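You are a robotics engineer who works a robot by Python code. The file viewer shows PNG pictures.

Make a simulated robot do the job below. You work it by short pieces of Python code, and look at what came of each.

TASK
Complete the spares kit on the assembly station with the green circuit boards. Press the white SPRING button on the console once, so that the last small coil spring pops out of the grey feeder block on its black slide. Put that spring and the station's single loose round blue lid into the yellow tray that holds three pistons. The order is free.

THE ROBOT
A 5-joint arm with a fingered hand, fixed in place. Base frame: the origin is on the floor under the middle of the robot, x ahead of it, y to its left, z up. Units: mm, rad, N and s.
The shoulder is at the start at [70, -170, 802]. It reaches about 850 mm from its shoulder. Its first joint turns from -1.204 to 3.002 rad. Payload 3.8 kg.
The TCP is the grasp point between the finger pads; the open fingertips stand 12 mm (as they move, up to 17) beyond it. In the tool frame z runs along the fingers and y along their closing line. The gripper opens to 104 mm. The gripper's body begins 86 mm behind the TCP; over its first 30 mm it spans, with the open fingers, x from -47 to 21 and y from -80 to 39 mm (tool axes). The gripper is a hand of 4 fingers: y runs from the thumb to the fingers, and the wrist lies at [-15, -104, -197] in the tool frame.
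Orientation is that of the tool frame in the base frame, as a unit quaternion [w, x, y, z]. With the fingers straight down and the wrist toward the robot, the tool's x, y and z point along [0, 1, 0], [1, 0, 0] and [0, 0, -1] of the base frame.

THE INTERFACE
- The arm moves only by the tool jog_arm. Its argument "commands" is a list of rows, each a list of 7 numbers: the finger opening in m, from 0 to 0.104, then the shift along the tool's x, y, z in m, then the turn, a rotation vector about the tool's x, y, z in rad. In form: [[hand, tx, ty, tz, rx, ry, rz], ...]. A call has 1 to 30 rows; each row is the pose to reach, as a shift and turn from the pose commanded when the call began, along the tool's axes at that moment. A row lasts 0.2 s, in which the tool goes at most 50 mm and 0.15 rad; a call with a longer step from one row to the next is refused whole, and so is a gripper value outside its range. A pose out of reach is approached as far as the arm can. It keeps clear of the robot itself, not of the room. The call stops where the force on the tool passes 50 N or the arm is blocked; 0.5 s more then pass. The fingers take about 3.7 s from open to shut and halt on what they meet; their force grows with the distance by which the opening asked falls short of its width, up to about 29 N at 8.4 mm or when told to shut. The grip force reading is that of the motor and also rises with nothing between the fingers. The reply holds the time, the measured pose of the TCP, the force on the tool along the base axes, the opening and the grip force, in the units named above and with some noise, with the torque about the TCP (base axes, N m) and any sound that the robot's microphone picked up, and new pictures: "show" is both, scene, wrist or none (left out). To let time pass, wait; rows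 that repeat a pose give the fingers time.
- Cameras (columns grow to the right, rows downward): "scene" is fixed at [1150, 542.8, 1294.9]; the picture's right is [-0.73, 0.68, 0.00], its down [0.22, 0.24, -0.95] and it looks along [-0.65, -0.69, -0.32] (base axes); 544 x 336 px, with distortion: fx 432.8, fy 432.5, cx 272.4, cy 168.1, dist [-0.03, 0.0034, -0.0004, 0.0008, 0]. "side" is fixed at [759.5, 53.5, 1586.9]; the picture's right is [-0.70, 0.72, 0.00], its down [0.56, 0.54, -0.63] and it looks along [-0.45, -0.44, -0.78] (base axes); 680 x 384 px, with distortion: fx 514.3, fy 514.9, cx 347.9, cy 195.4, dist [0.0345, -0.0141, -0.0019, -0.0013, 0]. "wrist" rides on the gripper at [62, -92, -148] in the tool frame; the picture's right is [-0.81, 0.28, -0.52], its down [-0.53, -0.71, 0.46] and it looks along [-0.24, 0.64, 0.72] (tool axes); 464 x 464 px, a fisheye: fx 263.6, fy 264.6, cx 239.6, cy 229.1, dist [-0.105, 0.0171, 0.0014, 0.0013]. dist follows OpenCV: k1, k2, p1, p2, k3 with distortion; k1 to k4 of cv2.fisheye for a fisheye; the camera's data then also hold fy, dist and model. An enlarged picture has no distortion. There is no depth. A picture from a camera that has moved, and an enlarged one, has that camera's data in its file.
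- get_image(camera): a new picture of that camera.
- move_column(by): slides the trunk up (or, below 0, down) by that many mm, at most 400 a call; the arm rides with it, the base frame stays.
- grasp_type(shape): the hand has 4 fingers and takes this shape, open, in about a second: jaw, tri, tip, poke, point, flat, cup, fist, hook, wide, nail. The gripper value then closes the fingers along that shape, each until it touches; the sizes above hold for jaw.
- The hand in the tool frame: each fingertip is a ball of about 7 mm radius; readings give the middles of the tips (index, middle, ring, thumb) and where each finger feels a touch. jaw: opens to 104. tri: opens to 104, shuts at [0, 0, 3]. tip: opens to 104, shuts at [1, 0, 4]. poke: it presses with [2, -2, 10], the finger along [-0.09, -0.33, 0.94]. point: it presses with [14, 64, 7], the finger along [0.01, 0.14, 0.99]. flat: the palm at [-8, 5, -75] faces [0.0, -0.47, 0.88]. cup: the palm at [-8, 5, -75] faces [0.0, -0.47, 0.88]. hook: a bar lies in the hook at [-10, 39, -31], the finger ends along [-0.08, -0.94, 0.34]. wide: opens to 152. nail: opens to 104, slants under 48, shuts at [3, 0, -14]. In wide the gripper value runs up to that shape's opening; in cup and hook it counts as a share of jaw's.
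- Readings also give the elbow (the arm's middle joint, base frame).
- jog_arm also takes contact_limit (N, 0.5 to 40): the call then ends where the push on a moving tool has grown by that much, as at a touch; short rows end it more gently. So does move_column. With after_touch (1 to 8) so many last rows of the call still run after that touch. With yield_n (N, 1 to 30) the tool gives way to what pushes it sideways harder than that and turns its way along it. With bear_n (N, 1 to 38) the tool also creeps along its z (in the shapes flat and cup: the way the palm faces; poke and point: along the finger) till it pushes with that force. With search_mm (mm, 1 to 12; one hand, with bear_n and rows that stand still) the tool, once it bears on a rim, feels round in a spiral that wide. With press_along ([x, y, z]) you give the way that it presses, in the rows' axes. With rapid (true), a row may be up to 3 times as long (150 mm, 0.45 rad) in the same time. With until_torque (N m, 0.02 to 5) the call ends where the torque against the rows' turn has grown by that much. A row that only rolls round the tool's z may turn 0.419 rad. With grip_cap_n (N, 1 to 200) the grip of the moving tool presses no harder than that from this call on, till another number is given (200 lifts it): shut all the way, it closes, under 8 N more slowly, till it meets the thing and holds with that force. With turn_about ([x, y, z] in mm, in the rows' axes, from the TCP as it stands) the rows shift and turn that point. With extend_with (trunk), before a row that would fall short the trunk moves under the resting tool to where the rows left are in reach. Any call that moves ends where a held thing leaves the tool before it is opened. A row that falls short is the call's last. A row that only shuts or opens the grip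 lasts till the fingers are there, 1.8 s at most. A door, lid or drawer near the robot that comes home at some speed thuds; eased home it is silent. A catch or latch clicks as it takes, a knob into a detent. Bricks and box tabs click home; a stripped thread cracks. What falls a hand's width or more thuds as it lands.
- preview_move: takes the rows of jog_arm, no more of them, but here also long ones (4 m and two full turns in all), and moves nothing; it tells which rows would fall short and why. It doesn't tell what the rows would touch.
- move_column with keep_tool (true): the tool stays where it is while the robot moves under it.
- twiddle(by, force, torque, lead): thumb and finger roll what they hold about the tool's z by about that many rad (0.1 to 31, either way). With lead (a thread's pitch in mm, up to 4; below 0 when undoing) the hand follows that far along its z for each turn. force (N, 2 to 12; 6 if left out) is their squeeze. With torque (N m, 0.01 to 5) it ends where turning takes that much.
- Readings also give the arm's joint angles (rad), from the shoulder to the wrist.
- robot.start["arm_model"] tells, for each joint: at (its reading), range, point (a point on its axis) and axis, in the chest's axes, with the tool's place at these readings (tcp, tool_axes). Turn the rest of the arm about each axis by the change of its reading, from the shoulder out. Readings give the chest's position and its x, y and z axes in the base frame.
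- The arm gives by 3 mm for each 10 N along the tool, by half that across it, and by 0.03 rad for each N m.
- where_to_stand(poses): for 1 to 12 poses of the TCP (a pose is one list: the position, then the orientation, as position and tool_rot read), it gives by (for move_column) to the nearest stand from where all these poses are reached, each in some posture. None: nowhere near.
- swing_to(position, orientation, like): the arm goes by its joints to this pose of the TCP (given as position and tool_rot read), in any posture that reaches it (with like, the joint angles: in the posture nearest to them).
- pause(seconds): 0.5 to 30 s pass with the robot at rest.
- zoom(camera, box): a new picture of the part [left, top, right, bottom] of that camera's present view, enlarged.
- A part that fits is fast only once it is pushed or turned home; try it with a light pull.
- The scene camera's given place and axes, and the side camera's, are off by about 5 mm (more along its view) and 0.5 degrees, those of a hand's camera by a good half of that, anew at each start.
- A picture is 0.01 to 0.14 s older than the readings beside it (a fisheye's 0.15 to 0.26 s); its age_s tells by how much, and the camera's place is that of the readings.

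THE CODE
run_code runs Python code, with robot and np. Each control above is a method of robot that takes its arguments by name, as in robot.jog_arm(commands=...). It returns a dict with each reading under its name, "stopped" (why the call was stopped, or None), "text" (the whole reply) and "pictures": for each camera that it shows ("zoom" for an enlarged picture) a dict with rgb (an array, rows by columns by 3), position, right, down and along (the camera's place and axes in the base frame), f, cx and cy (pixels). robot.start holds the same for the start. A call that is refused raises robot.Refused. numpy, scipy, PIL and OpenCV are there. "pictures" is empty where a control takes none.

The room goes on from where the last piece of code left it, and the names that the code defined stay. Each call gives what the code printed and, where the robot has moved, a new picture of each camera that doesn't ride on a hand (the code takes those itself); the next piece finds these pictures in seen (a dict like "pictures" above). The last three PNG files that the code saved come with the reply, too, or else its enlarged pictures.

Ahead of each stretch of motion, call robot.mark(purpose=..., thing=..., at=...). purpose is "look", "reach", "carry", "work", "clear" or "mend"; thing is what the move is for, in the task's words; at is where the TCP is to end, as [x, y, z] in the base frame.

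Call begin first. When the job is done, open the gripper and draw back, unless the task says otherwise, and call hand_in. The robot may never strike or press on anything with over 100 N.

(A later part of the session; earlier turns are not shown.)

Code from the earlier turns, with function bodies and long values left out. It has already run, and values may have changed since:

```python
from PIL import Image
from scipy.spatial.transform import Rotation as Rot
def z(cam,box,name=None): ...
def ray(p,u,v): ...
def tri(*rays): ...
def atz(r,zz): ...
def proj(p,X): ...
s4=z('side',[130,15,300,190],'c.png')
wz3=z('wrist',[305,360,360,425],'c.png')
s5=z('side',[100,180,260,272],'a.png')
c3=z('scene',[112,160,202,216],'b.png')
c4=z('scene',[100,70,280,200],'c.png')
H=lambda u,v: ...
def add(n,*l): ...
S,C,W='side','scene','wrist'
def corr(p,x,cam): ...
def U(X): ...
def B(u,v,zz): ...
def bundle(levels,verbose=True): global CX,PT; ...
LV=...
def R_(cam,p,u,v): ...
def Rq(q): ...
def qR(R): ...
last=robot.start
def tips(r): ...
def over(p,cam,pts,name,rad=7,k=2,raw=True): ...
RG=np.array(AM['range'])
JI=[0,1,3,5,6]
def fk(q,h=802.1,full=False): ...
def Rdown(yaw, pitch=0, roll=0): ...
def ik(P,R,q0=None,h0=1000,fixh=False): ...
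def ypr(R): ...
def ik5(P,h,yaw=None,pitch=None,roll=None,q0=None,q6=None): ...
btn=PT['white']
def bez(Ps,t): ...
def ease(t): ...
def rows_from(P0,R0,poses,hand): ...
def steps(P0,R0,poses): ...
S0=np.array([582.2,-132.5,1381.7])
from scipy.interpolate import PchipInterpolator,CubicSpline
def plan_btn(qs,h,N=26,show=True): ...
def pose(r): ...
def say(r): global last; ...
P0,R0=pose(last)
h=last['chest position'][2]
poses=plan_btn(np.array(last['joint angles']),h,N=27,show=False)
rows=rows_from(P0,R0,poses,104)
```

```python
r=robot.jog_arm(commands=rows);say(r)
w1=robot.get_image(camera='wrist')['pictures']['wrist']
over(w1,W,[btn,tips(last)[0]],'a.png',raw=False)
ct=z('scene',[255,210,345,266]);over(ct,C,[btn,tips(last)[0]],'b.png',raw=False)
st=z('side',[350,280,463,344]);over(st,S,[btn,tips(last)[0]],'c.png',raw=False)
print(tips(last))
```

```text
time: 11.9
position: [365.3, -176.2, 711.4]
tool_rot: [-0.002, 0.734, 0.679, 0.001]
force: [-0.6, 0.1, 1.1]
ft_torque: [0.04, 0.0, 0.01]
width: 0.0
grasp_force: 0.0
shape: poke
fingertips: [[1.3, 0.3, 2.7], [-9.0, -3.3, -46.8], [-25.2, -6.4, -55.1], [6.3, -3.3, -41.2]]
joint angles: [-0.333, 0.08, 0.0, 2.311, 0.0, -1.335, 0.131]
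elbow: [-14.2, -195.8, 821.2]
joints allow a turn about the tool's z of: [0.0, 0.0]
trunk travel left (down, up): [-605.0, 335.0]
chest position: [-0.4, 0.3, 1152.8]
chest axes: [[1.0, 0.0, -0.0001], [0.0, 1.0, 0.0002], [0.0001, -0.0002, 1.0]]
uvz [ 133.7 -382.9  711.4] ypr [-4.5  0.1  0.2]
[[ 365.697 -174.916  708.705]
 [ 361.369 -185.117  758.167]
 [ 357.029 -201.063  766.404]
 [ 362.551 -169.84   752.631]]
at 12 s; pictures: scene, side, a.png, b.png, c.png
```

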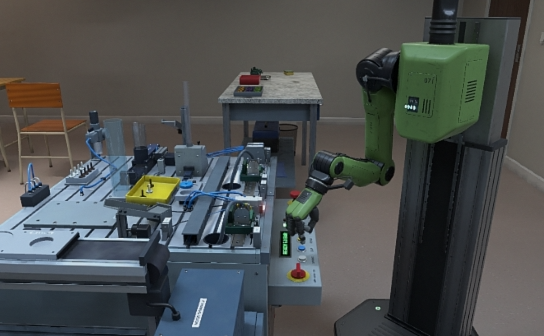

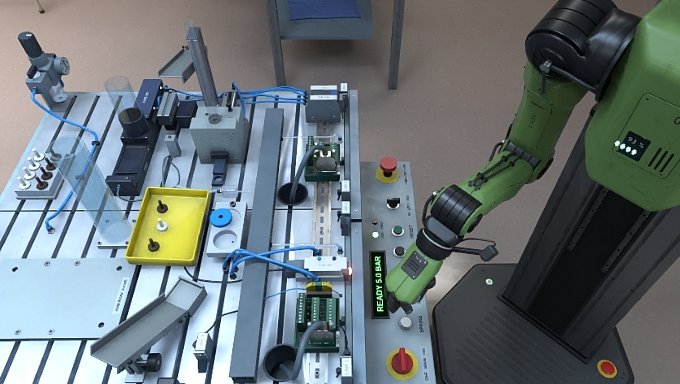

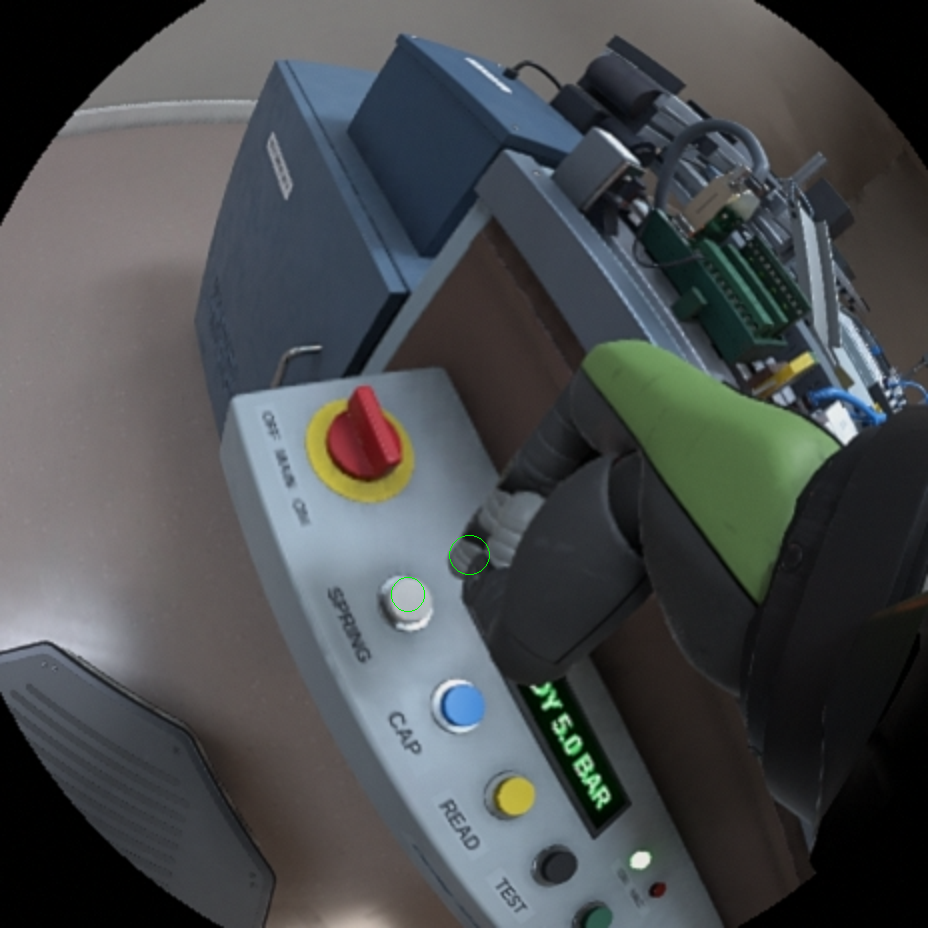

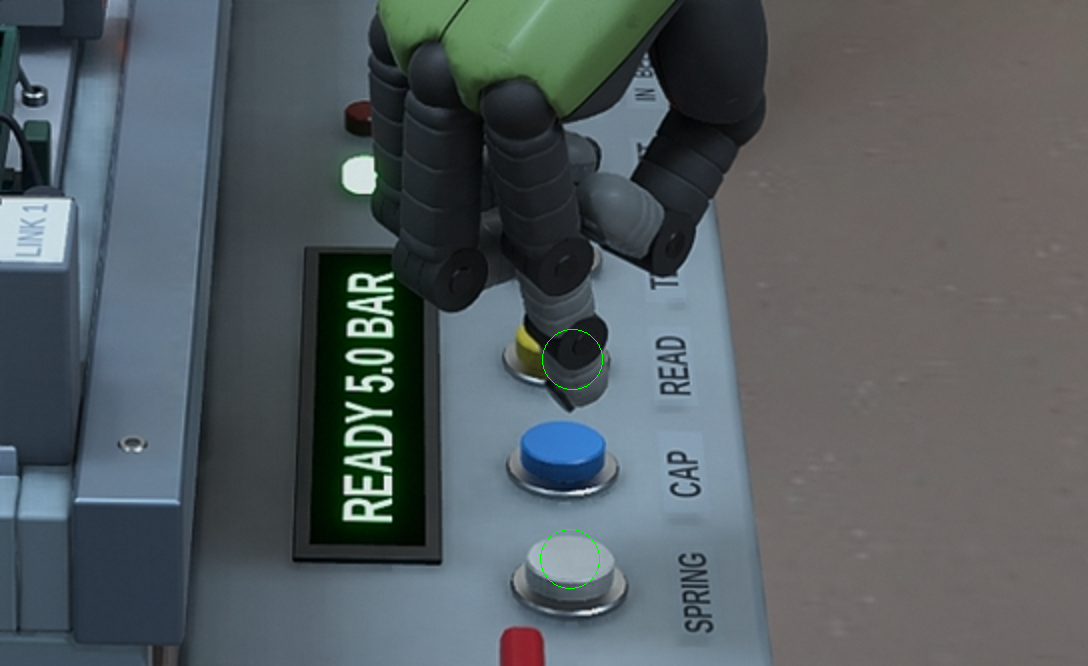

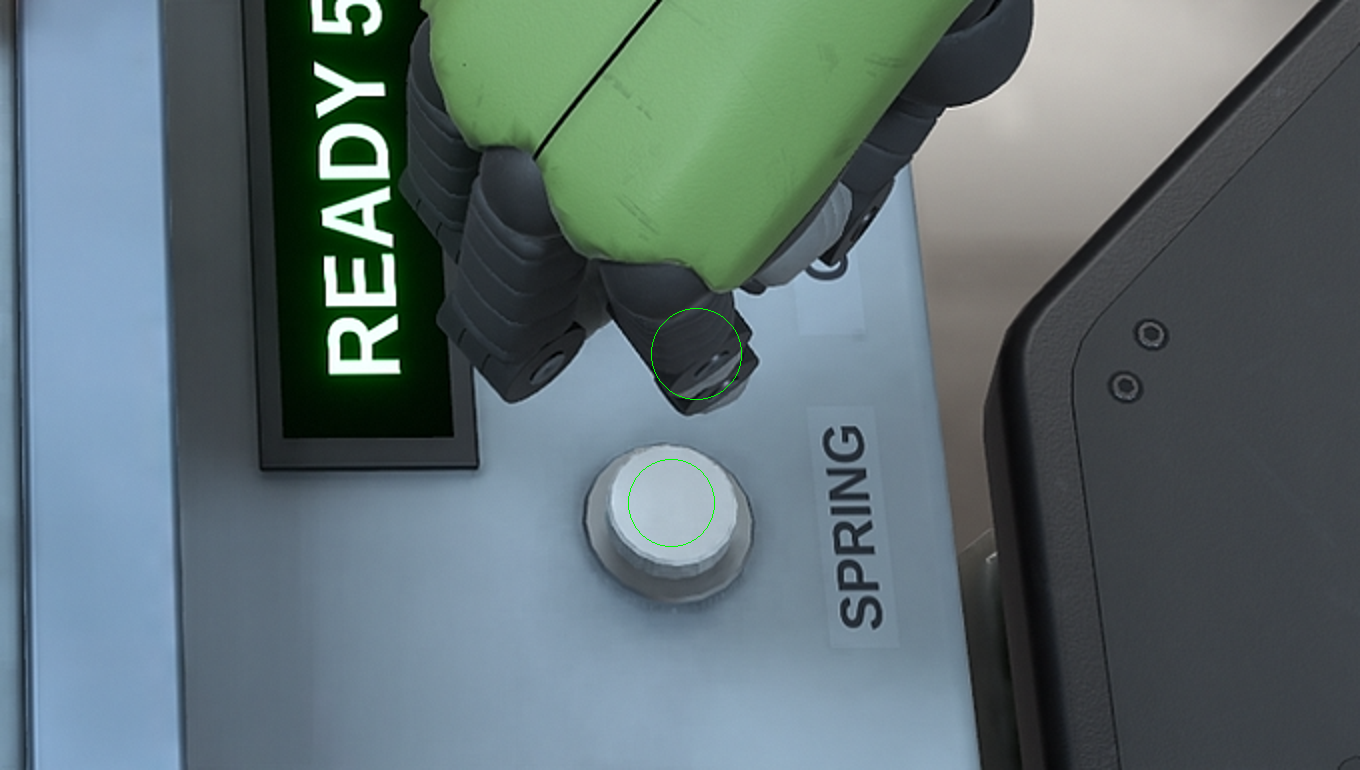

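```python
wb=z('wrist',[170,265,300,420])
Image.fromarray(wb['rgb']).resize((928,928),Image.BICUBIC).save('a.png')
P0,R0=pose(last);h=last['chest position'][2]
zs=[706,701,696,691,686,681,677,674]+list(np.arange(672,651,-2))+[658,670,685]
poses=[];q=np.array(last['joint angles'])
for i,zz in enumerate(zs):
    P=np.array([P0[0]-min(1,i/4)*1.0,P0[1],zz])
    poses.append((P,Rdown(-4.5+(711-zz)*.012)))
robot.mark(purpose='work',thing='white SPRING button',at=[364.3,-176.2,661])
r=robot.jog_arm(commands=rows_from(P0,R0,poses,104),contact_limit=8,after_touch=3);say(r)
f1=z('side',[170,130,283,194],'b.png');d1=z('side',[340,240,440,340],'c.png')
```

```text
time: 16.5
position: [364.1, -176.9, 698.9]
tool_rot: [0.002, 0.731, 0.682, 0.0]
force: [-0.4, -0.7, -0.1]
ft_torque: [0.02, 0.0, -0.01]
width: 0.0
grasp_force: 0.2
shape: poke
fingertips: [[1.7, -0.2, 3.3], [-9.0, -3.3, -46.8], [-25.2, -6.4, -55.1], [6.3, -3.3, -41.2]]
joint angles: [-0.347, 0.08, 0.0, 2.278, 0.0, -1.286, 0.12]
elbow: [-15.7, -197.8, 826.3]
joints allow a turn about the tool's z of: [0.0, 0.0]
a touch in row 15; it went on from row 20
trunk travel left (down, up): [-605.0, 335.0]
chest position: [-0.5, 0.3, 1152.8]
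chest axes: [[1.0, 0.0, 0.0], [0.0, 1.0, 0.0001], [0.0, -0.0001, 1.0]]
heard: click
uvz [ 132.4 -382.5  698.9] ypr [-4.  -0.2 -0.2]
at 17 s; pictures: scene, side, a.png, b.png, c.png
```

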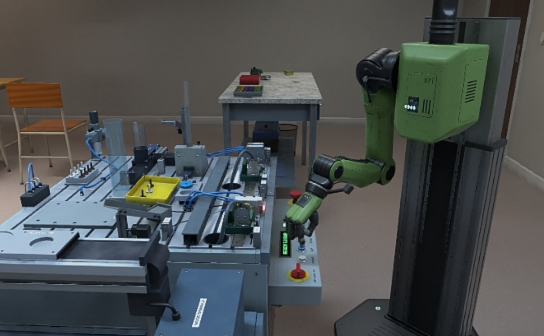

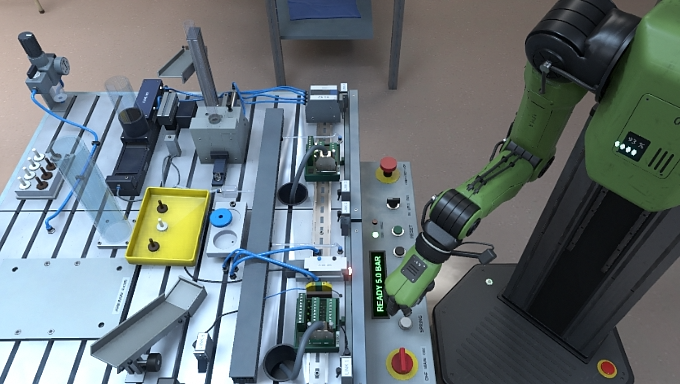

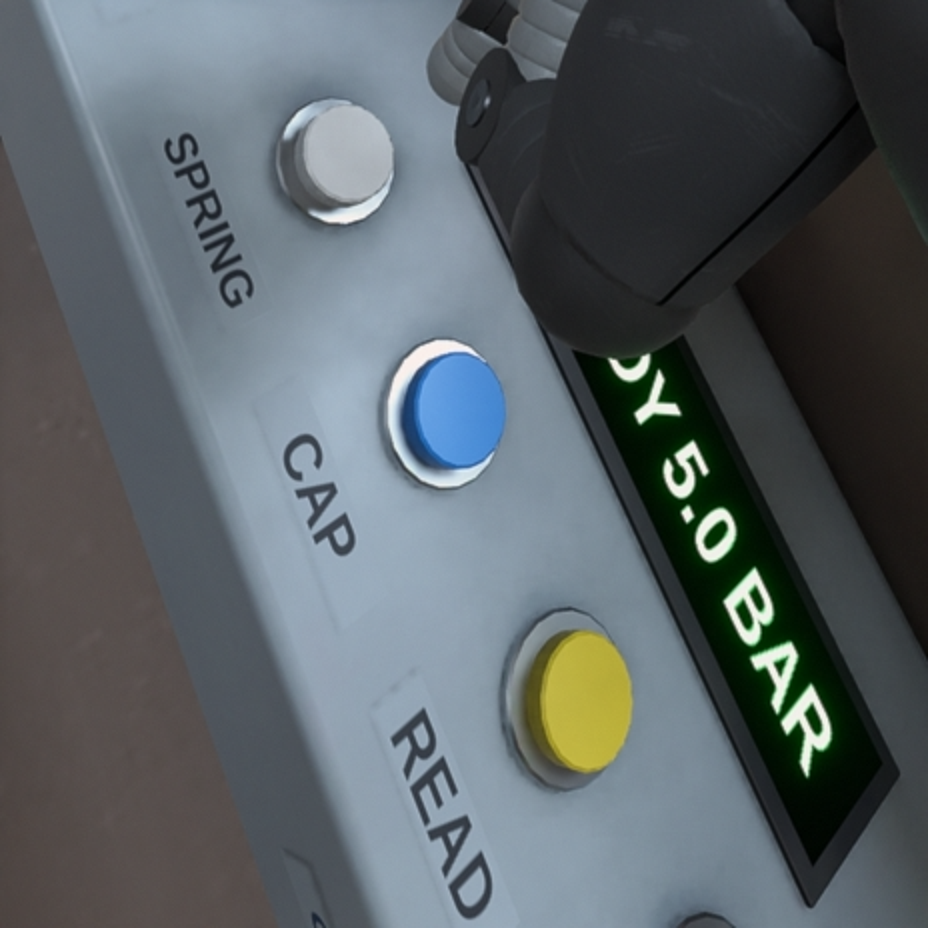

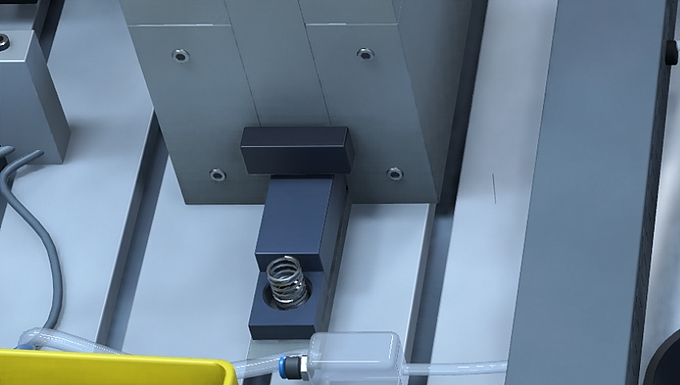

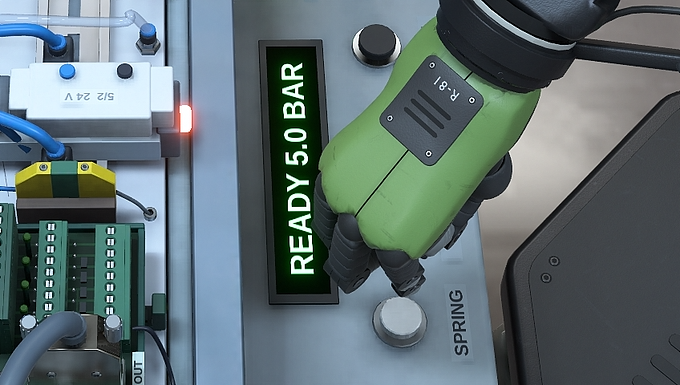

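```python
add('white',(W,wb,H(348,153)));add('blue',(W,wb,H(459.5,410)))
bundle(LV)
f1=z('side',[200,165,240,195]);f2=z('scene',[174,168,200,190])
print(f1['f'],f2['f'])
Image.fromarray(f1['rgb']).resize((1360,770),Image.BICUBIC).save('a.png')
Image.fromarray(f2['rgb']).resize((1088,666),Image.BICUBIC).save('b.png')
f3=z('side',[200,198,252,234]);Image.fromarray(f3['rgb']).resize((1360,770),Image.BICUBIC).save('c.png')
```

```text
{'side': array([ 1.262,  2.27 , -1.839,  0.006, -0.005, -0.004]), 'scene': array([ 0.083,  2.842, -2.138, -0.006, -0.   , -0.002]), 'wrist': array([ 1.086,  0.842, -2.936,  0.001, -0.001,  0.   ])} cost 36.7253120688467 211
white [ 362.5 -178.7  653.7] [ 130.  -382.7  653.7] [2.3 2.2 2.7]
blue [ 323.6 -217.5  653.7] [  75.  -382.6  653.7] [2.3 2.3 2.7]
disp1 [ 377.1 -207.   647.3] [ 120.3 -413.1  647.3] [2.3 2.3 2.8]
disp2 [ 401.9 -232.7  646.6] [ 119.7 -448.8  646.6] [2.4 2.3 2.8]
lid [ 513.5 -522.7  817.2] [  -6.5 -732.7  817.2] [2.7 2.9 2.7]
bolt [ 477.  -535.8  813.5] [ -41.6 -716.1  813.5] [2.7 3.  2.8]
pocket [ 449.5 -627.8  788.3] [-126.1 -761.8  788.3] [2.8 3.3 3. ]
s1 [ 434.6 -688.1  849.4] [-179.2 -793.9  849.4] [2.9 3.7 3. ]
s2 [ 390.5 -644.3  849.5] [-179.4 -731.7  849.5] [2.8 3.5 3. ]
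s3 [ 434.6 -688.2  790.6] [-179.3 -794.   790.6] [2.9 3.7 3.1]
s4 [ 390.4 -644.1  790.6] [-179.5 -731.5  790.6] [2.8 3.5 3.1]
p1 [ 572.7 -636.5  815.6] [ -45.1 -855.   815.6] [2.9 3.3 2.8]
p2 [ 596.4 -598.9  815.4] [  -1.8 -845.3  815.4] [2.8 3.1 2.8]
p3 [ 632.4 -571.3  815.3] [  43.2 -851.1  815.3] [2.8 3.  2.8]
t_farR [ 489.2 -598.6  808.4] [ -77.4 -769.2  808.4] [2.8 3.3 2.9]
t_farL [ 567.7 -690.   808.5] [ -86.5 -889.3  808.5] [3.  3.7 2.9]
t_nearL [ 682.3 -576.2  808.4] [  75.  -889.9  808.4] [2.9 3.3 2.9]
t_nearR [ 603.2 -485.2  808.3] [  83.5 -769.6  808.3] [2.8 2.9 2.9]
b_farR [ 454.  -523.3  807.5] [ -49.  -691.1  807.5] [2.7 2.9 2.7]
b_nearL [ 577.4 -481.6  807.5] [  67.7 -748.9  807.5] [2.7 2.8 2.7]
hole [ 526.3 -476.1  794.6] [  35.5 -708.8  794.6] [2.6 2.9 3. ]
feedbaseL [ 444.2 -699.9  774.4] [-180.8 -809.   774.4] [2.9 3.7 3.1]
stepL [ 450.  -642.6  797. ] [-136.2 -772.6  797. ] [2.8 3.4 3. ]
stepR [ 434.7 -627.   797. ] [-136.  -750.7  797. ] [2.8 3.4 3. ]
barL [ 430.3 -672.9  813.3] [-171.5 -780.1  813.3] [2.9 3.6 3. ]
barR [ 405.1 -646.7  813.3] [-170.9 -743.7  813.3] [2.8 3.5 3. ]
slideendL [ 467.6 -625.1  788.3] [-111.4 -772.6  788.3] [2.8 3.3 3. ]
6613.6 6535.0
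at 17 s; pictures: a.png, b.png, c.png
```

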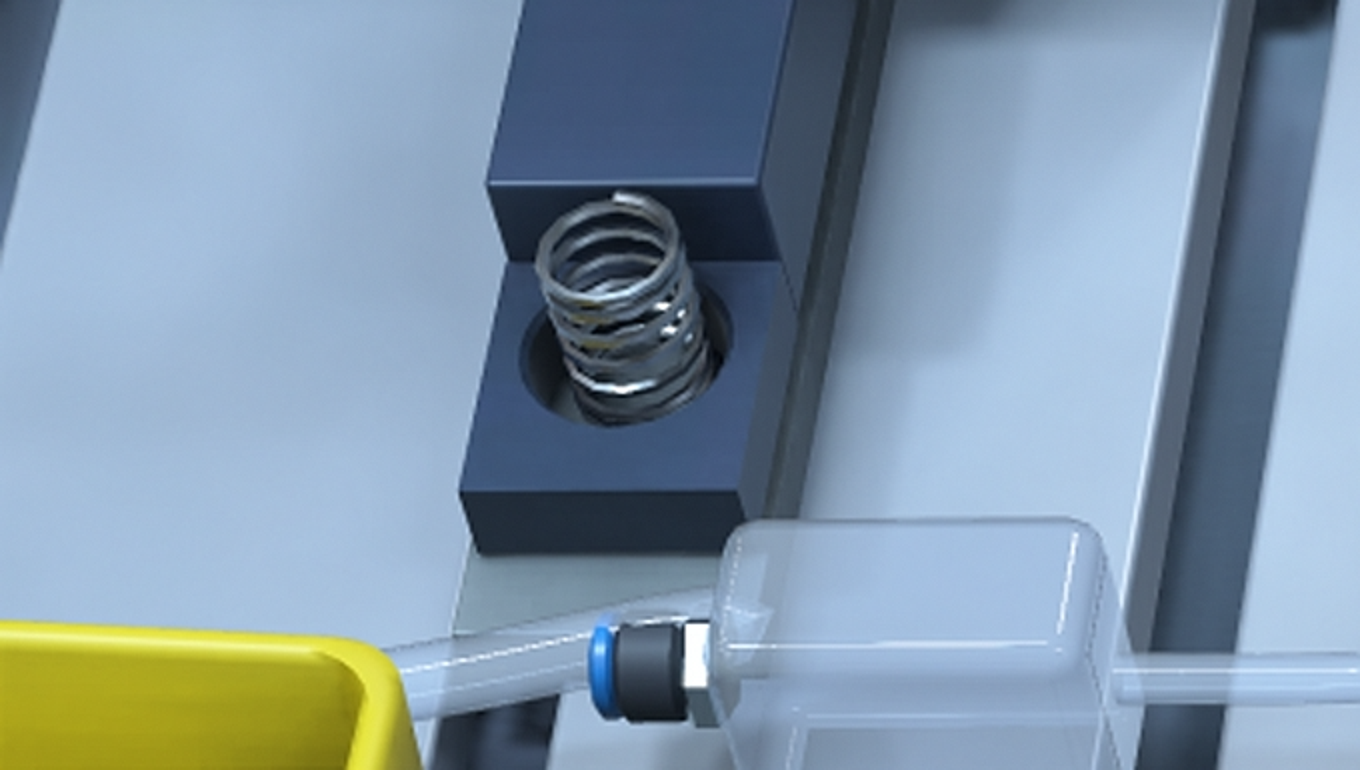

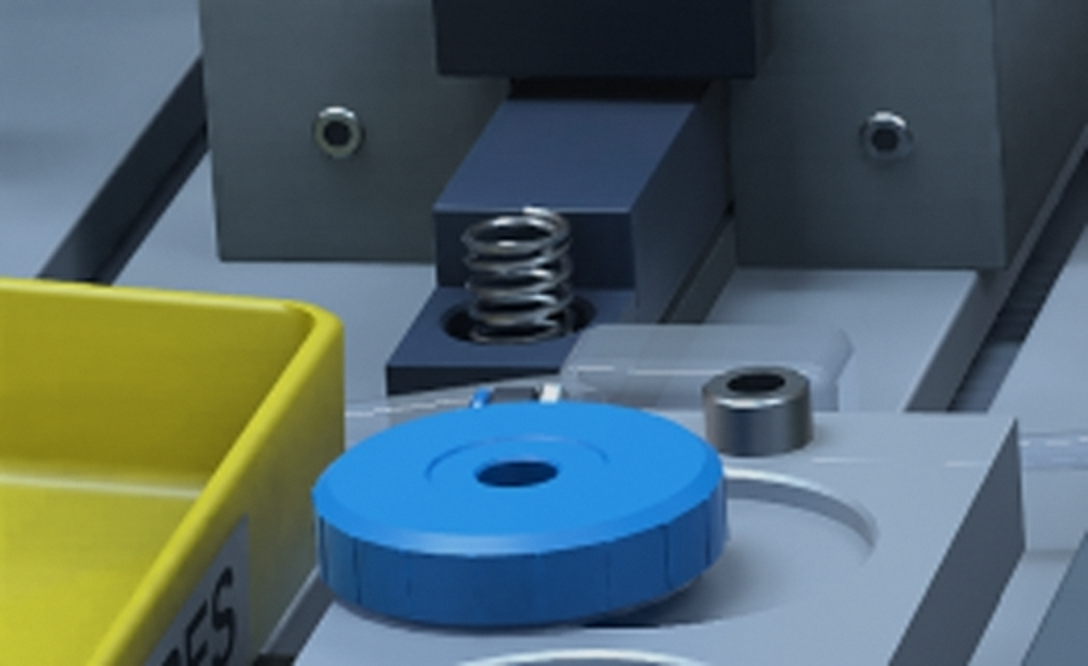

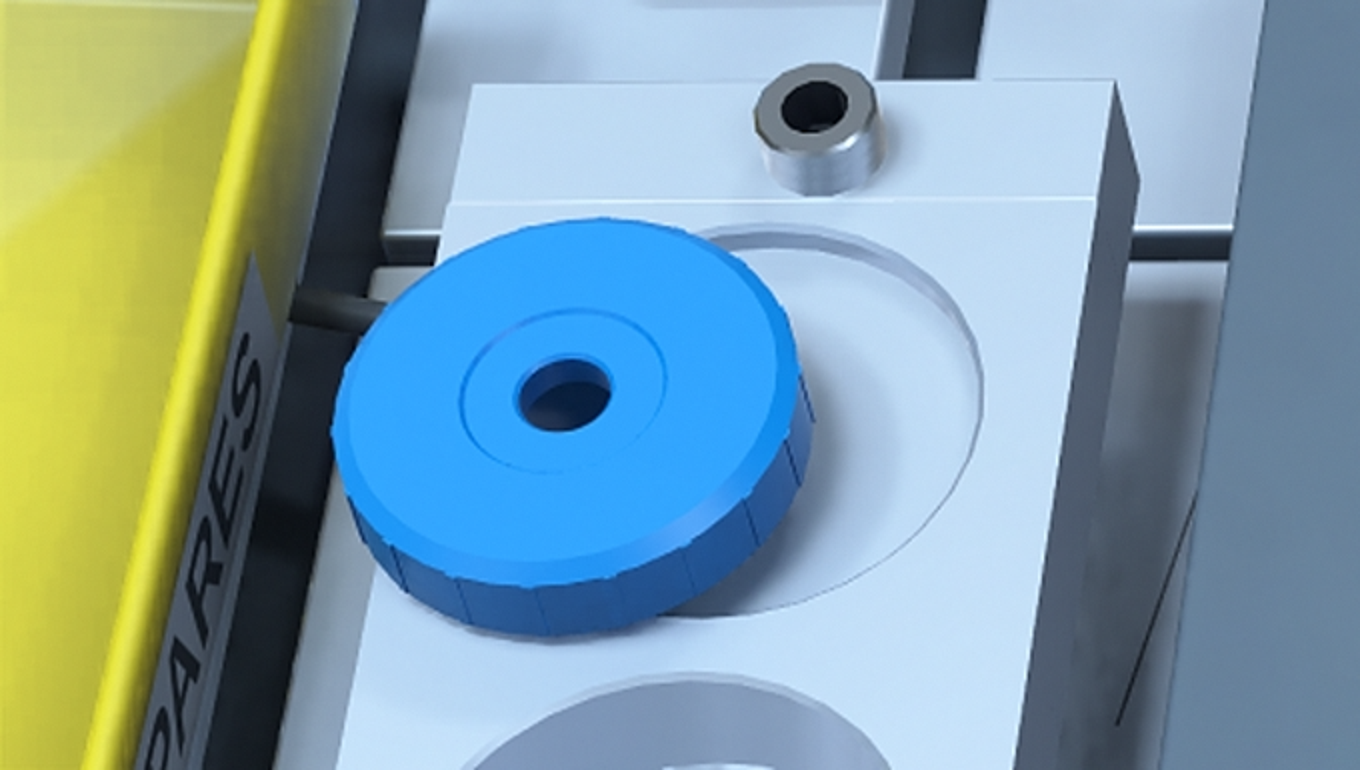

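```python
add('springtop',(S,f1,H(608,252)),(C,f2,H(517,231)))
X,e=tri(R_(S,f1,*H(608,252)),R_(C,f2,*H(517,231)));print('spring top',X,U(X),e)
print('spring dia',np.linalg.norm(atz(R_(S,f1,*H(535,262)),X[2])-atz(R_(S,f1,*H(680,245)),X[2])))
print('pocket dia',np.linalg.norm(atz(R_(S,f1,*H(520,355)),788.3)-atz(R_(S,f1,*H(734,330)),788.3)))
print('slide bottom',U(tri(R_(S,f1,*H(478,553)),(PT['slideendL'],np.array([0,0,1.])))[0]))
print('lid dia',np.linalg.norm(atz(R_(S,f3,*H(333,425)),816)-atz(R_(S,f3,*H(801,375)),816)))
for n,a_,b_ in [('filter farL',(745,522),(590,326)),('filter farR',(1090,520),(842,327))]:
    Y,e=tri(R_(S,f1,*H(*a_)),R_(C,f2,*H(*b_)));print(n,U(Y),e)
Y,e=tri(R_(S,s4,450,205),R_(C,c4,*H(694,444)));print('duct far L',U(Y),e)
Y,e=tri(R_(S,s4,490,205),R_(C,c4,*H(750,445)));print('duct far R',U(Y),e)
Y,e=tri(R_(S,s5,219,65),R_(C,c3,*H(401,258)),R_(W,wz3,*H(580,515)));print('tray floor corner',U(Y),e)
for h in (1300,1340,1370):
    print(h)
    for n,P in [('spring',X+[0,0,0]),('lid',PT['lid']),('tray',B(-35,-808,786)),('tray2',B(30,-808,795))]:
        for yaw,roll in ((None,0),(-45,None),(-52,None)):
            q,a_,e=ik5(P,h,yaw,0,roll);print('  ',n,q[JI],a_.round(1),round(e,1))
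```

```text
spring top [ 447.797 -629.269  797.544] [-128.32  -761.601  797.544] [0.0, 0.0]
spring dia 11.442836170696951
pocket dia 16.99101314677394
slide bottom [-111.333 -772.686  780.519]
lid dia 40.544368767631425
filter farL [ -99.95  -746.917  797.352] [0.4, 0.4]
filter farR [ -99.55  -719.662  797.82 ] [0.3, 0.3]
duct far L [-327.222 -682.06   801.098] [0.8, 0.8]
duct far R [-327.007 -640.722  800.977] [1.0, 1.0]
tray floor corner [ -79.31  -885.222  793.014] [1.0, 0.4, 1.2]
1300
   spring [ 0.406  0.694  0.823 -1.171  1.353] [-92.7  -0.   -0. ] 0.0
   spring [ 0.289  0.703  0.958 -0.972  0.537] [-45.    0.  -23.1] 0.0
   spring [ 0.325  0.7    0.92  -1.011  0.639] [-52.   -0.  -19.9] 0.0
   lid [ 0.315  0.589  1.192 -1.219  1.072] [-67.4  -0.   -0. ] 0.0
   lid [ 0.313  0.582  1.196 -1.149  0.631] [-45.    0.  -12.6] 0.0
   lid [ 0.322  0.583  1.186 -1.177  0.76 ] [-52.    0.   -8.9] 0.0
   tray [ 0.713  0.589  0.374 -0.685  0.773] [-61.6  -0.    0. ] 0.0
   tray [ 0.731  0.581  0.35  -0.637  0.429] [-45.   -0.  -10.3] 0.0
   tray [ 0.742  0.585  0.329 -0.645  0.565] [-52.   -0.   -5.9] 0.0
   tray2 [ 0.778  0.522  0.362 -0.665  0.632] [-52.3  -0.    0. ] 0.0
   tray2 [ 0.805  0.518  0.318 -0.633  0.471] [-45.   -0.   -4.6] 0.0
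   tray2 [ 0.779  0.522  0.36  -0.664  0.625] [-52.   -0.   -0.2] 0.0
1340
   spring [ 0.411  0.664  0.671 -0.924  1.22 ] [-82.8  -0.   -0. ] 0.0
   spring [ 0.344  0.663  0.754 -0.787  0.54 ] [-45.   -0.  -19.6] 0.0
   spring [ 0.375  0.662  0.718 -0.818  0.649] [-52.   -0.  -16.2] 0.0
   lid [ 0.314  0.56   1.058 -1.034  0.996] [-61.9   0.    0. ] 0.0
   lid [ 0.32   0.552  1.053 -0.99   0.653] [-45.   0. -10.] 0.0
   lid [ 0.324  0.555  1.048 -1.013  0.789] [-52.    0.   -6.1] 0.0
   tray [ 0.663  0.567  0.193 -0.197  0.635] [-47.6 -11.1   1.3] 1.2
   tray [ 0.664  0.566  0.192 -0.192  0.599] [-45.8 -11.3  -0.1] 1.2
   tray [ 0.659  0.57   0.191 -0.201  0.771] [-54.  -10.3   6.8] 1.0
   tray2 [ 0.726  0.503  0.193 -0.207  0.533] [-41.5 -11.3   1.3] 1.2
   tray2 [ 0.723  0.506  0.191 -0.21   0.646] [-46.9 -10.7   5.9] 1.0
   tray2 [ 0.719  0.509  0.19  -0.219  0.812] [-54.7  -9.   12.4] 0.8
1370
   spring [ 0.479  0.639  0.447 -0.676  1.075] [-74.8  -0.    0. ] 0.0
   spring [ 0.439  0.632  0.507 -0.594  0.515] [-45.   -0.  -16.8] 0.0
   spring [ 0.471  0.633  0.461 -0.611  0.629] [-52.  -0. -13.] 0.0
   lid [ 0.334  0.535  0.925 -0.884  0.929] [-57.9  -0.   -0. ] 0.0
   lid [ 0.344  0.529  0.916 -0.856  0.661] [-45.   -0.   -7.9] 0.0
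   lid [ 0.343  0.532  0.916 -0.875  0.802] [-52.   -0.   -3.8] 0.0
   tray [0.591 0.545 0.189 0.011 0.302] [-26.6 -15.8 -12.3] 17.8
   tray [ 0.593  0.551  0.188 -0.017  0.49 ] [-36.3 -15.8  -4. ] 18.2
   tray [ 0.591  0.557  0.189 -0.043  0.703] [-46.9 -14.6   5.2] 18.7
   tray2 [0.648 0.484 0.189 0.013 0.246] [-23.1 -17.1 -10.9] 16.7
   tray2 [ 0.648  0.494  0.189 -0.026  0.561] [-39.1 -16.3   3.5] 17.5
   tray2 [ 0.646  0.498  0.19  -0.053  0.776] [-49.6 -13.8  12.6] 17.9
at 17 s; pictures: none, as the robot has not moved
```

```python
robot.mark(purpose='clear',thing='white SPRING button',at=[364,-177,834])
say(robot.move_column(by=135))
robot.mark(purpose='reach',thing='round blue lid',at=[514,-520,800])
say(robot.grasp_type(shape='nail'))
uv=proj(corr(robot.start['pictures']['scene'],CX[C],C),np.array(last['position'])+[0,0,30])[0]
ct=z('scene',[uv[0]-45,uv[1]-28,uv[0]+45,uv[1]+28]);over(ct,C,tips(last),'a.png',raw=False)
g1=z('scene',[135,175,170,200]);Image.fromarray(g1['rgb']).resize((1088,666),Image.BICUBIC).save('b.png')
g2=z('side',[135,195,200,255]);Image.fromarray(g2['rgb']).resize((1360,770),Image.BICUBIC).save('c.png')
```

```text
time: 18.7
position: [364.0, -177.0, 834.5]
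tool_rot: [0.001, 0.731, 0.682, -0.001]
force: [0.5, 1.0, -0.5]
ft_torque: [0.01, 0.01, -0.02]
width: 0.0
grasp_force: 0.1
shape: poke
fingertips: [[1.7, -0.2, 3.3], [-9.0, -3.3, -46.8], [-25.2, -6.4, -55.1], [6.3, -3.3, -41.2]]
joint angles: [-0.346, 0.08, 0.0, 2.276, 0.0, -1.286, 0.12]
elbow: [-20.1, -197.3, 957.6]
trunk travel left (down, up): [-740.0, 200.0]
chest position: [-0.0, 0.5, 1288.0]
chest axes: [[1.0, 0.0, 0.0], [0.0, 1.0, 0.0002], [0.0, -0.0002, 1.0]]
uvz [ 132.2 -382.5  834.5] ypr [-4.  -0.  -0.2]
time: 19.6
position: [365.0, -175.9, 833.7]
tool_rot: [0.002, 0.731, 0.682, 0.0]
force: [-0.1, -0.2, 0.2]
ft_torque: [0.0, -0.01, 0.0]
width: 92.8
grasp_force: 0.0
shape: nail
fingertips: [[0.1, 54.7, 3.9], [-9.0, -3.3, -46.8], [-25.2, -6.4, -55.1], [-0.1, -57.1, 1.5]]
joint angles: [-0.346, 0.08, 0.0, 2.278, 0.0, -1.288, 0.12]
elbow: [-20.1, -197.3, 957.6]
trunk travel left (down, up): [-740.0, 200.0]
chest position: [-0.0, 0.5, 1287.9]
chest axes: [[1.0, 0.0, 0.0], [0.0, 1.0, 0.0001], [0.0, -0.0001, 1.0]]
uvz [ 133.7 -382.5  833.7] ypr [-4.  -0.2 -0.2]
at 20 s; pictures: scene, side, a.png, b.png, c.png
```

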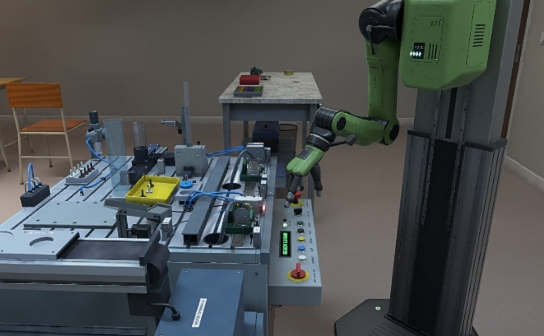

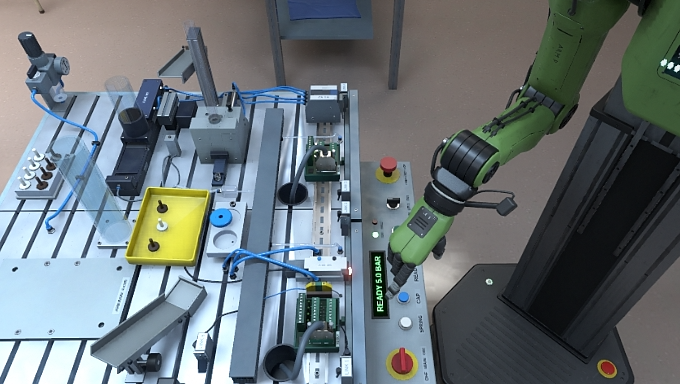

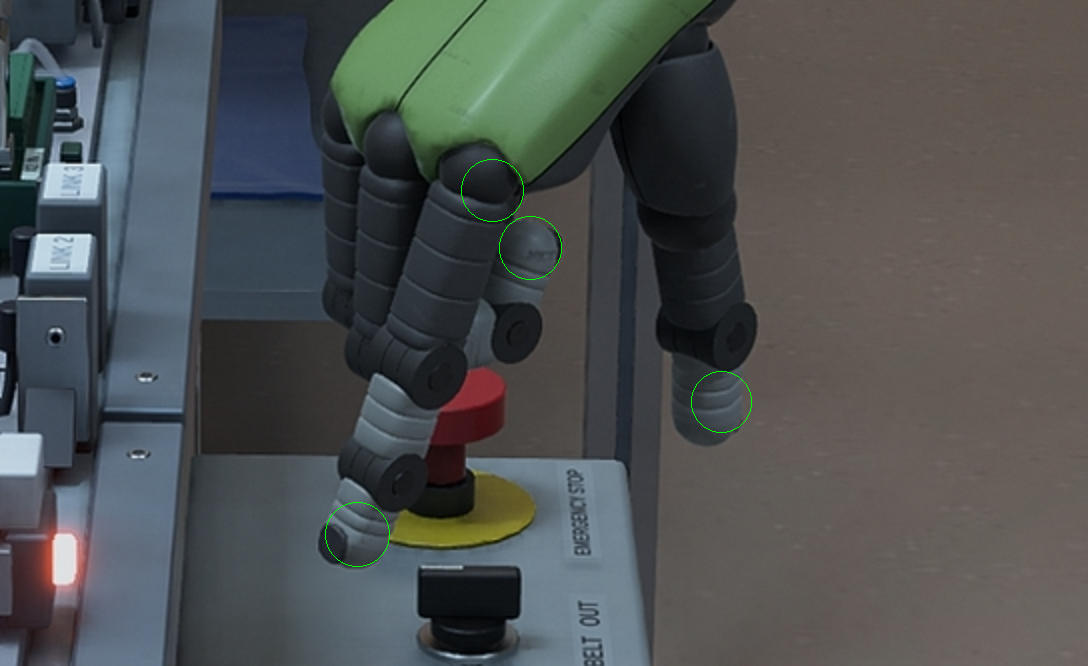

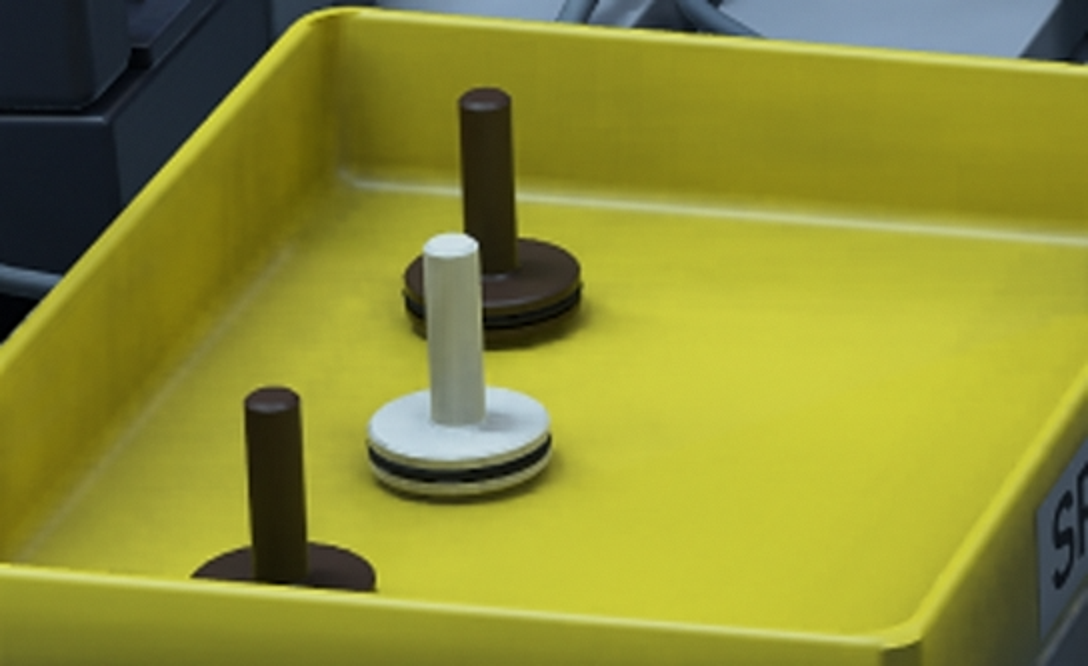

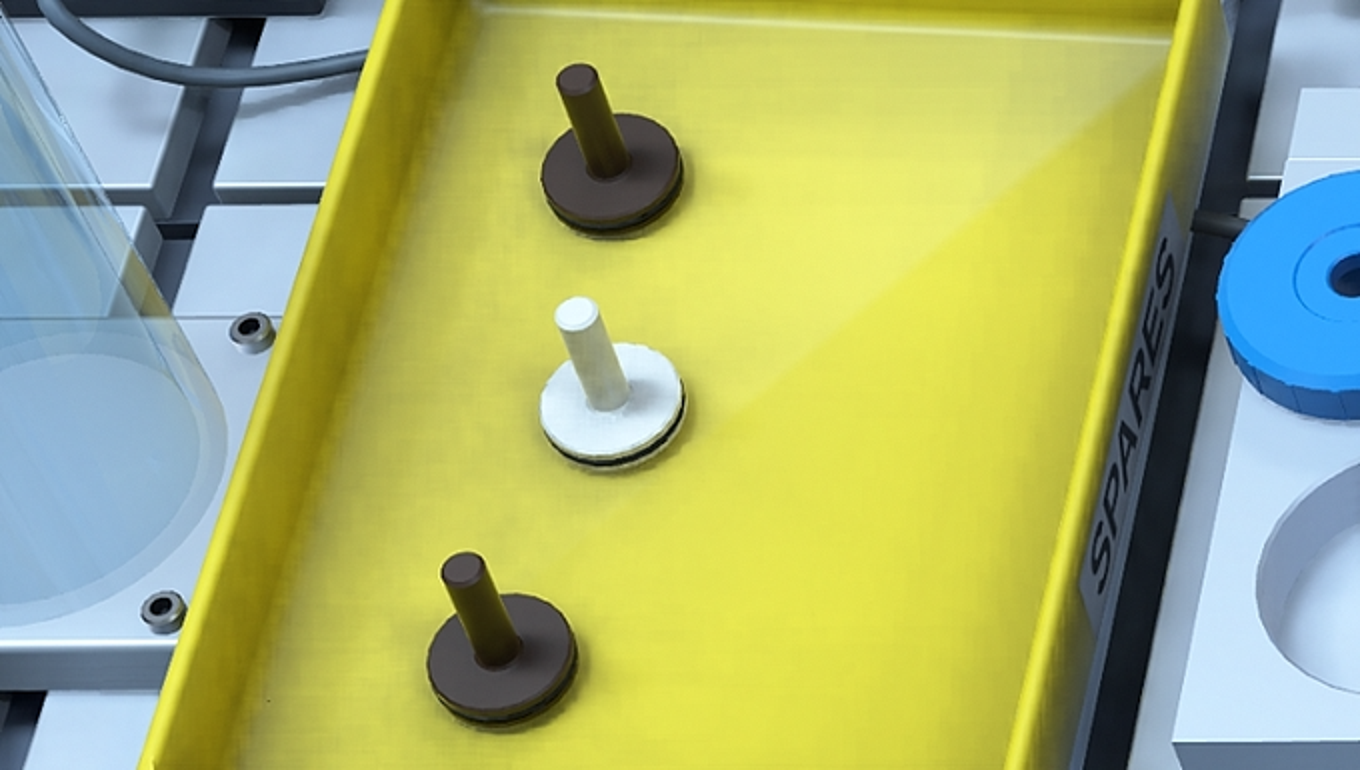

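```python
def plan(ctrl,N,h,pitch=(0,0),roll=(0,0),q=None,show=False,lin=.3):
    poses=[];q=np.array(last['joint angles']) if q is None else q
    for i in range(1,N+1):
        s=i/N;t=lin*s+(1-lin)*ease(s)
        P=bez(ctrl,t);q=q.copy();q[3]=max(q[3],.5)
        q,a_,e=ik5(P,h,None,pitch[0]+(pitch[1]-pitch[0])*t,roll[0]+(roll[1]-roll[0])*t,q)
        poses.append((P,Rdown(*a_)))
        if show or e>.5: print(U(P).round(),q[JI],a_.round(1),round(e,1))
    return poses
P0,R0=pose(last);h=last['chest position'][2]
E=B(-7,-732,850)
poses=plan([P0,[368,-205,950],E+[-15,30,100],E],16,h,roll=(0,-3),show=True)
print(steps(P0,R0,poses).max(0))
rows=rows_from(P0,R0,poses,list(np.linspace(98,48,11))+[48]*5)
t=robot.preview_move(commands=rows)['text'];print(t)
if t.startswith('every row') and steps(P0,R0,poses)[:,1].max()<.15:
    robot.mark(purpose='reach',thing='round blue lid',at=[float(E[0]),float(E[1]),808.])
    say(robot.jog_arm(commands=rows));cmd=poses[-1]
    w2=robot.get_image(camera='wrist')['pictures']['wrist']
    over(w2,W,[PT['lid'],tips(last)[0],tips(last)[3]],'a.png',raw=False)
    ct=z('scene',[150,150,225,196]);over(ct,C,tips(last)[[0,3]],'b.png',raw=False)
    st=z('side',[170,170,283,234]);over(st,S,tips(last)[[0,3]],'c.png',raw=False)
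    print(U(tips(last)))
```

```text
[ 132. -385.  843.] [-0.333  0.088  2.299 -1.324  0.136] [-4.6  0.  -0.1] 0.0
[ 129. -391.  856.] [-0.314  0.113  2.332 -1.379  0.173] [-6.   0.  -0.2] 0.0
[ 123. -402.  871.] [-0.283  0.157  2.364 -1.447  0.243] [-8.6  0.  -0.4] 0.0
[ 115. -419.  886.] [-0.239  0.223  2.383 -1.525  0.35 ] [-13.2   0.   -0.6] 0.0
[ 104. -444.  900.] [-0.183  0.305  2.379 -1.607  0.491] [-19.9  -0.   -0.8] 0.0
[  91. -476.  912.] [-0.115  0.391  2.343 -1.689  0.652] [-28.9  -0.   -1. ] 0.0
[  76. -514.  920.] [-0.038  0.468  2.268 -1.762  0.811] [-39.3  -0.   -1.2] 0.0
[  60. -554.  923.] [ 0.043  0.529  2.154 -1.812  0.949] [-50.2  -0.   -1.5] 0.0
[  45. -594.  922.] [ 0.121  0.572  2.011 -1.827  1.051] [-59.8  -0.   -1.8] 0.0
[  30. -632.  916.] [ 0.192  0.6    1.856 -1.8    1.111] [-66.8  -0.   -2. ] 0.0
[  18. -665.  907.] [ 0.25   0.617  1.706 -1.74   1.131] [-70.8  -0.   -2.2] 0.0
[   8. -691.  895.] [ 0.293  0.625  1.574 -1.659  1.123] [-72.2  -0.   -2.4] 0.0
[   1. -710.  882.] [ 0.322  0.627  1.466 -1.575  1.101] [-71.9  -0.   -2.6] 0.0
[  -4. -722.  869.] [ 0.338  0.625  1.385 -1.499  1.075] [-70.9  -0.   -2.8] 0.0
[  -6. -729.  858.] [ 0.346  0.621  1.33  -1.439  1.053] [-69.6  -0.   -2.9] 0.0
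[  -7. -732.  850.] [ 0.347  0.617  1.299 -1.401  1.038] [-68.6  -0.   -3. ] 0.0
[43.365  0.189]
every row is in reach
fingertips at the last pose, as now bent (base frame): [[532.0, -578.0, 847.0], [503.0, -522.0, 897.0], [488.0, -525.0, 906.0], [489.0, -468.0, 847.0]]
at 20 s; pictures: scene, side
```

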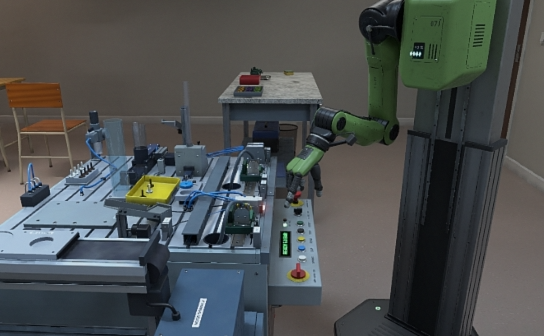

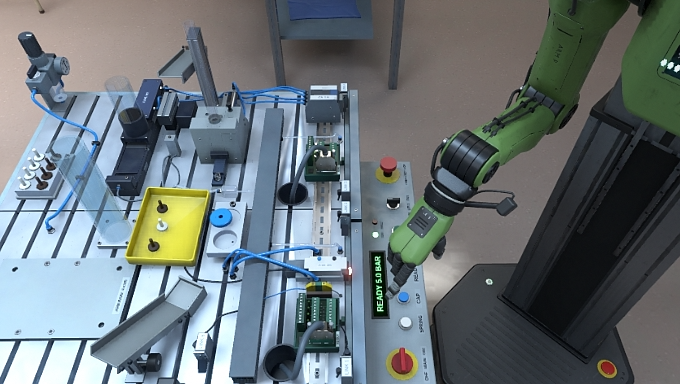

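```python
poses=plan([P0,[368,-205,950],E+[-15,30,90],E],21,h,roll=(0,-3))
print(steps(P0,R0,poses).max(0))
rows=rows_from(P0,R0,poses,list(np.linspace(98,48,15))+[48]*6)
robot.mark(purpose='reach',thing='round blue lid',at=[float(E[0]),float(E[1]),808.])
say(robot.jog_arm(commands=rows));cmd=poses[-1]
w2=robot.get_image(camera='wrist')['pictures']['wrist']
over(w2,W,[PT['lid'],tips(last)[0],tips(last)[3]],'a.png',raw=False)
ct=z('scene',[150,150,225,196]);over(ct,C,tips(last)[[0,3]],'b.png',raw=False)
st=z('side',[170,170,283,234]);over(st,S,tips(last)[[0,3]],'c.png',raw=False)
print(U(tips(last)))
```

```text
[33.317  0.144]
time: 24.4
position: [511.5, -522.4, 846.9]
tool_rot: [0.004, 0.983, 0.183, -0.026]
force: [-0.1, 0.4, 0.3]
ft_torque: [0.0, 0.02, 0.0]
width: 48.6
grasp_force: 0.1
shape: nail
fingertips: [[1.0, 31.6, -13.9], [-9.0, -3.3, -46.8], [-24.4, -6.6, -56.6], [0.8, -31.5, -13.4]]
joint angles: [0.342, 0.62, 0.0, 1.299, 0.0, -1.398, 1.042]
elbow: [193.2, -367.2, 1038.0]
joints allow a turn about the tool's z of: [0.0, 0.0]
trunk travel left (down, up): [-740.0, 200.0]
chest position: [-0.2, 0.3, 1287.9]
chest axes: [[1.0, 0.0, 0.0002], [0.0, 1.0, 0.0003], [-0.0002, -0.0003, 1.0]]
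uvz [  -7.7 -731.1  846.9] ypr [-68.9   0.1  -3. ]
[[ -18.944 -760.687  860.676]
 [ -12.369 -725.486  894.114]
 [ -24.627 -716.461  904.715]
 [   6.425 -702.911  860.291]]
at 24 s; pictures: scene, side, a.png, b.png, c.png
```

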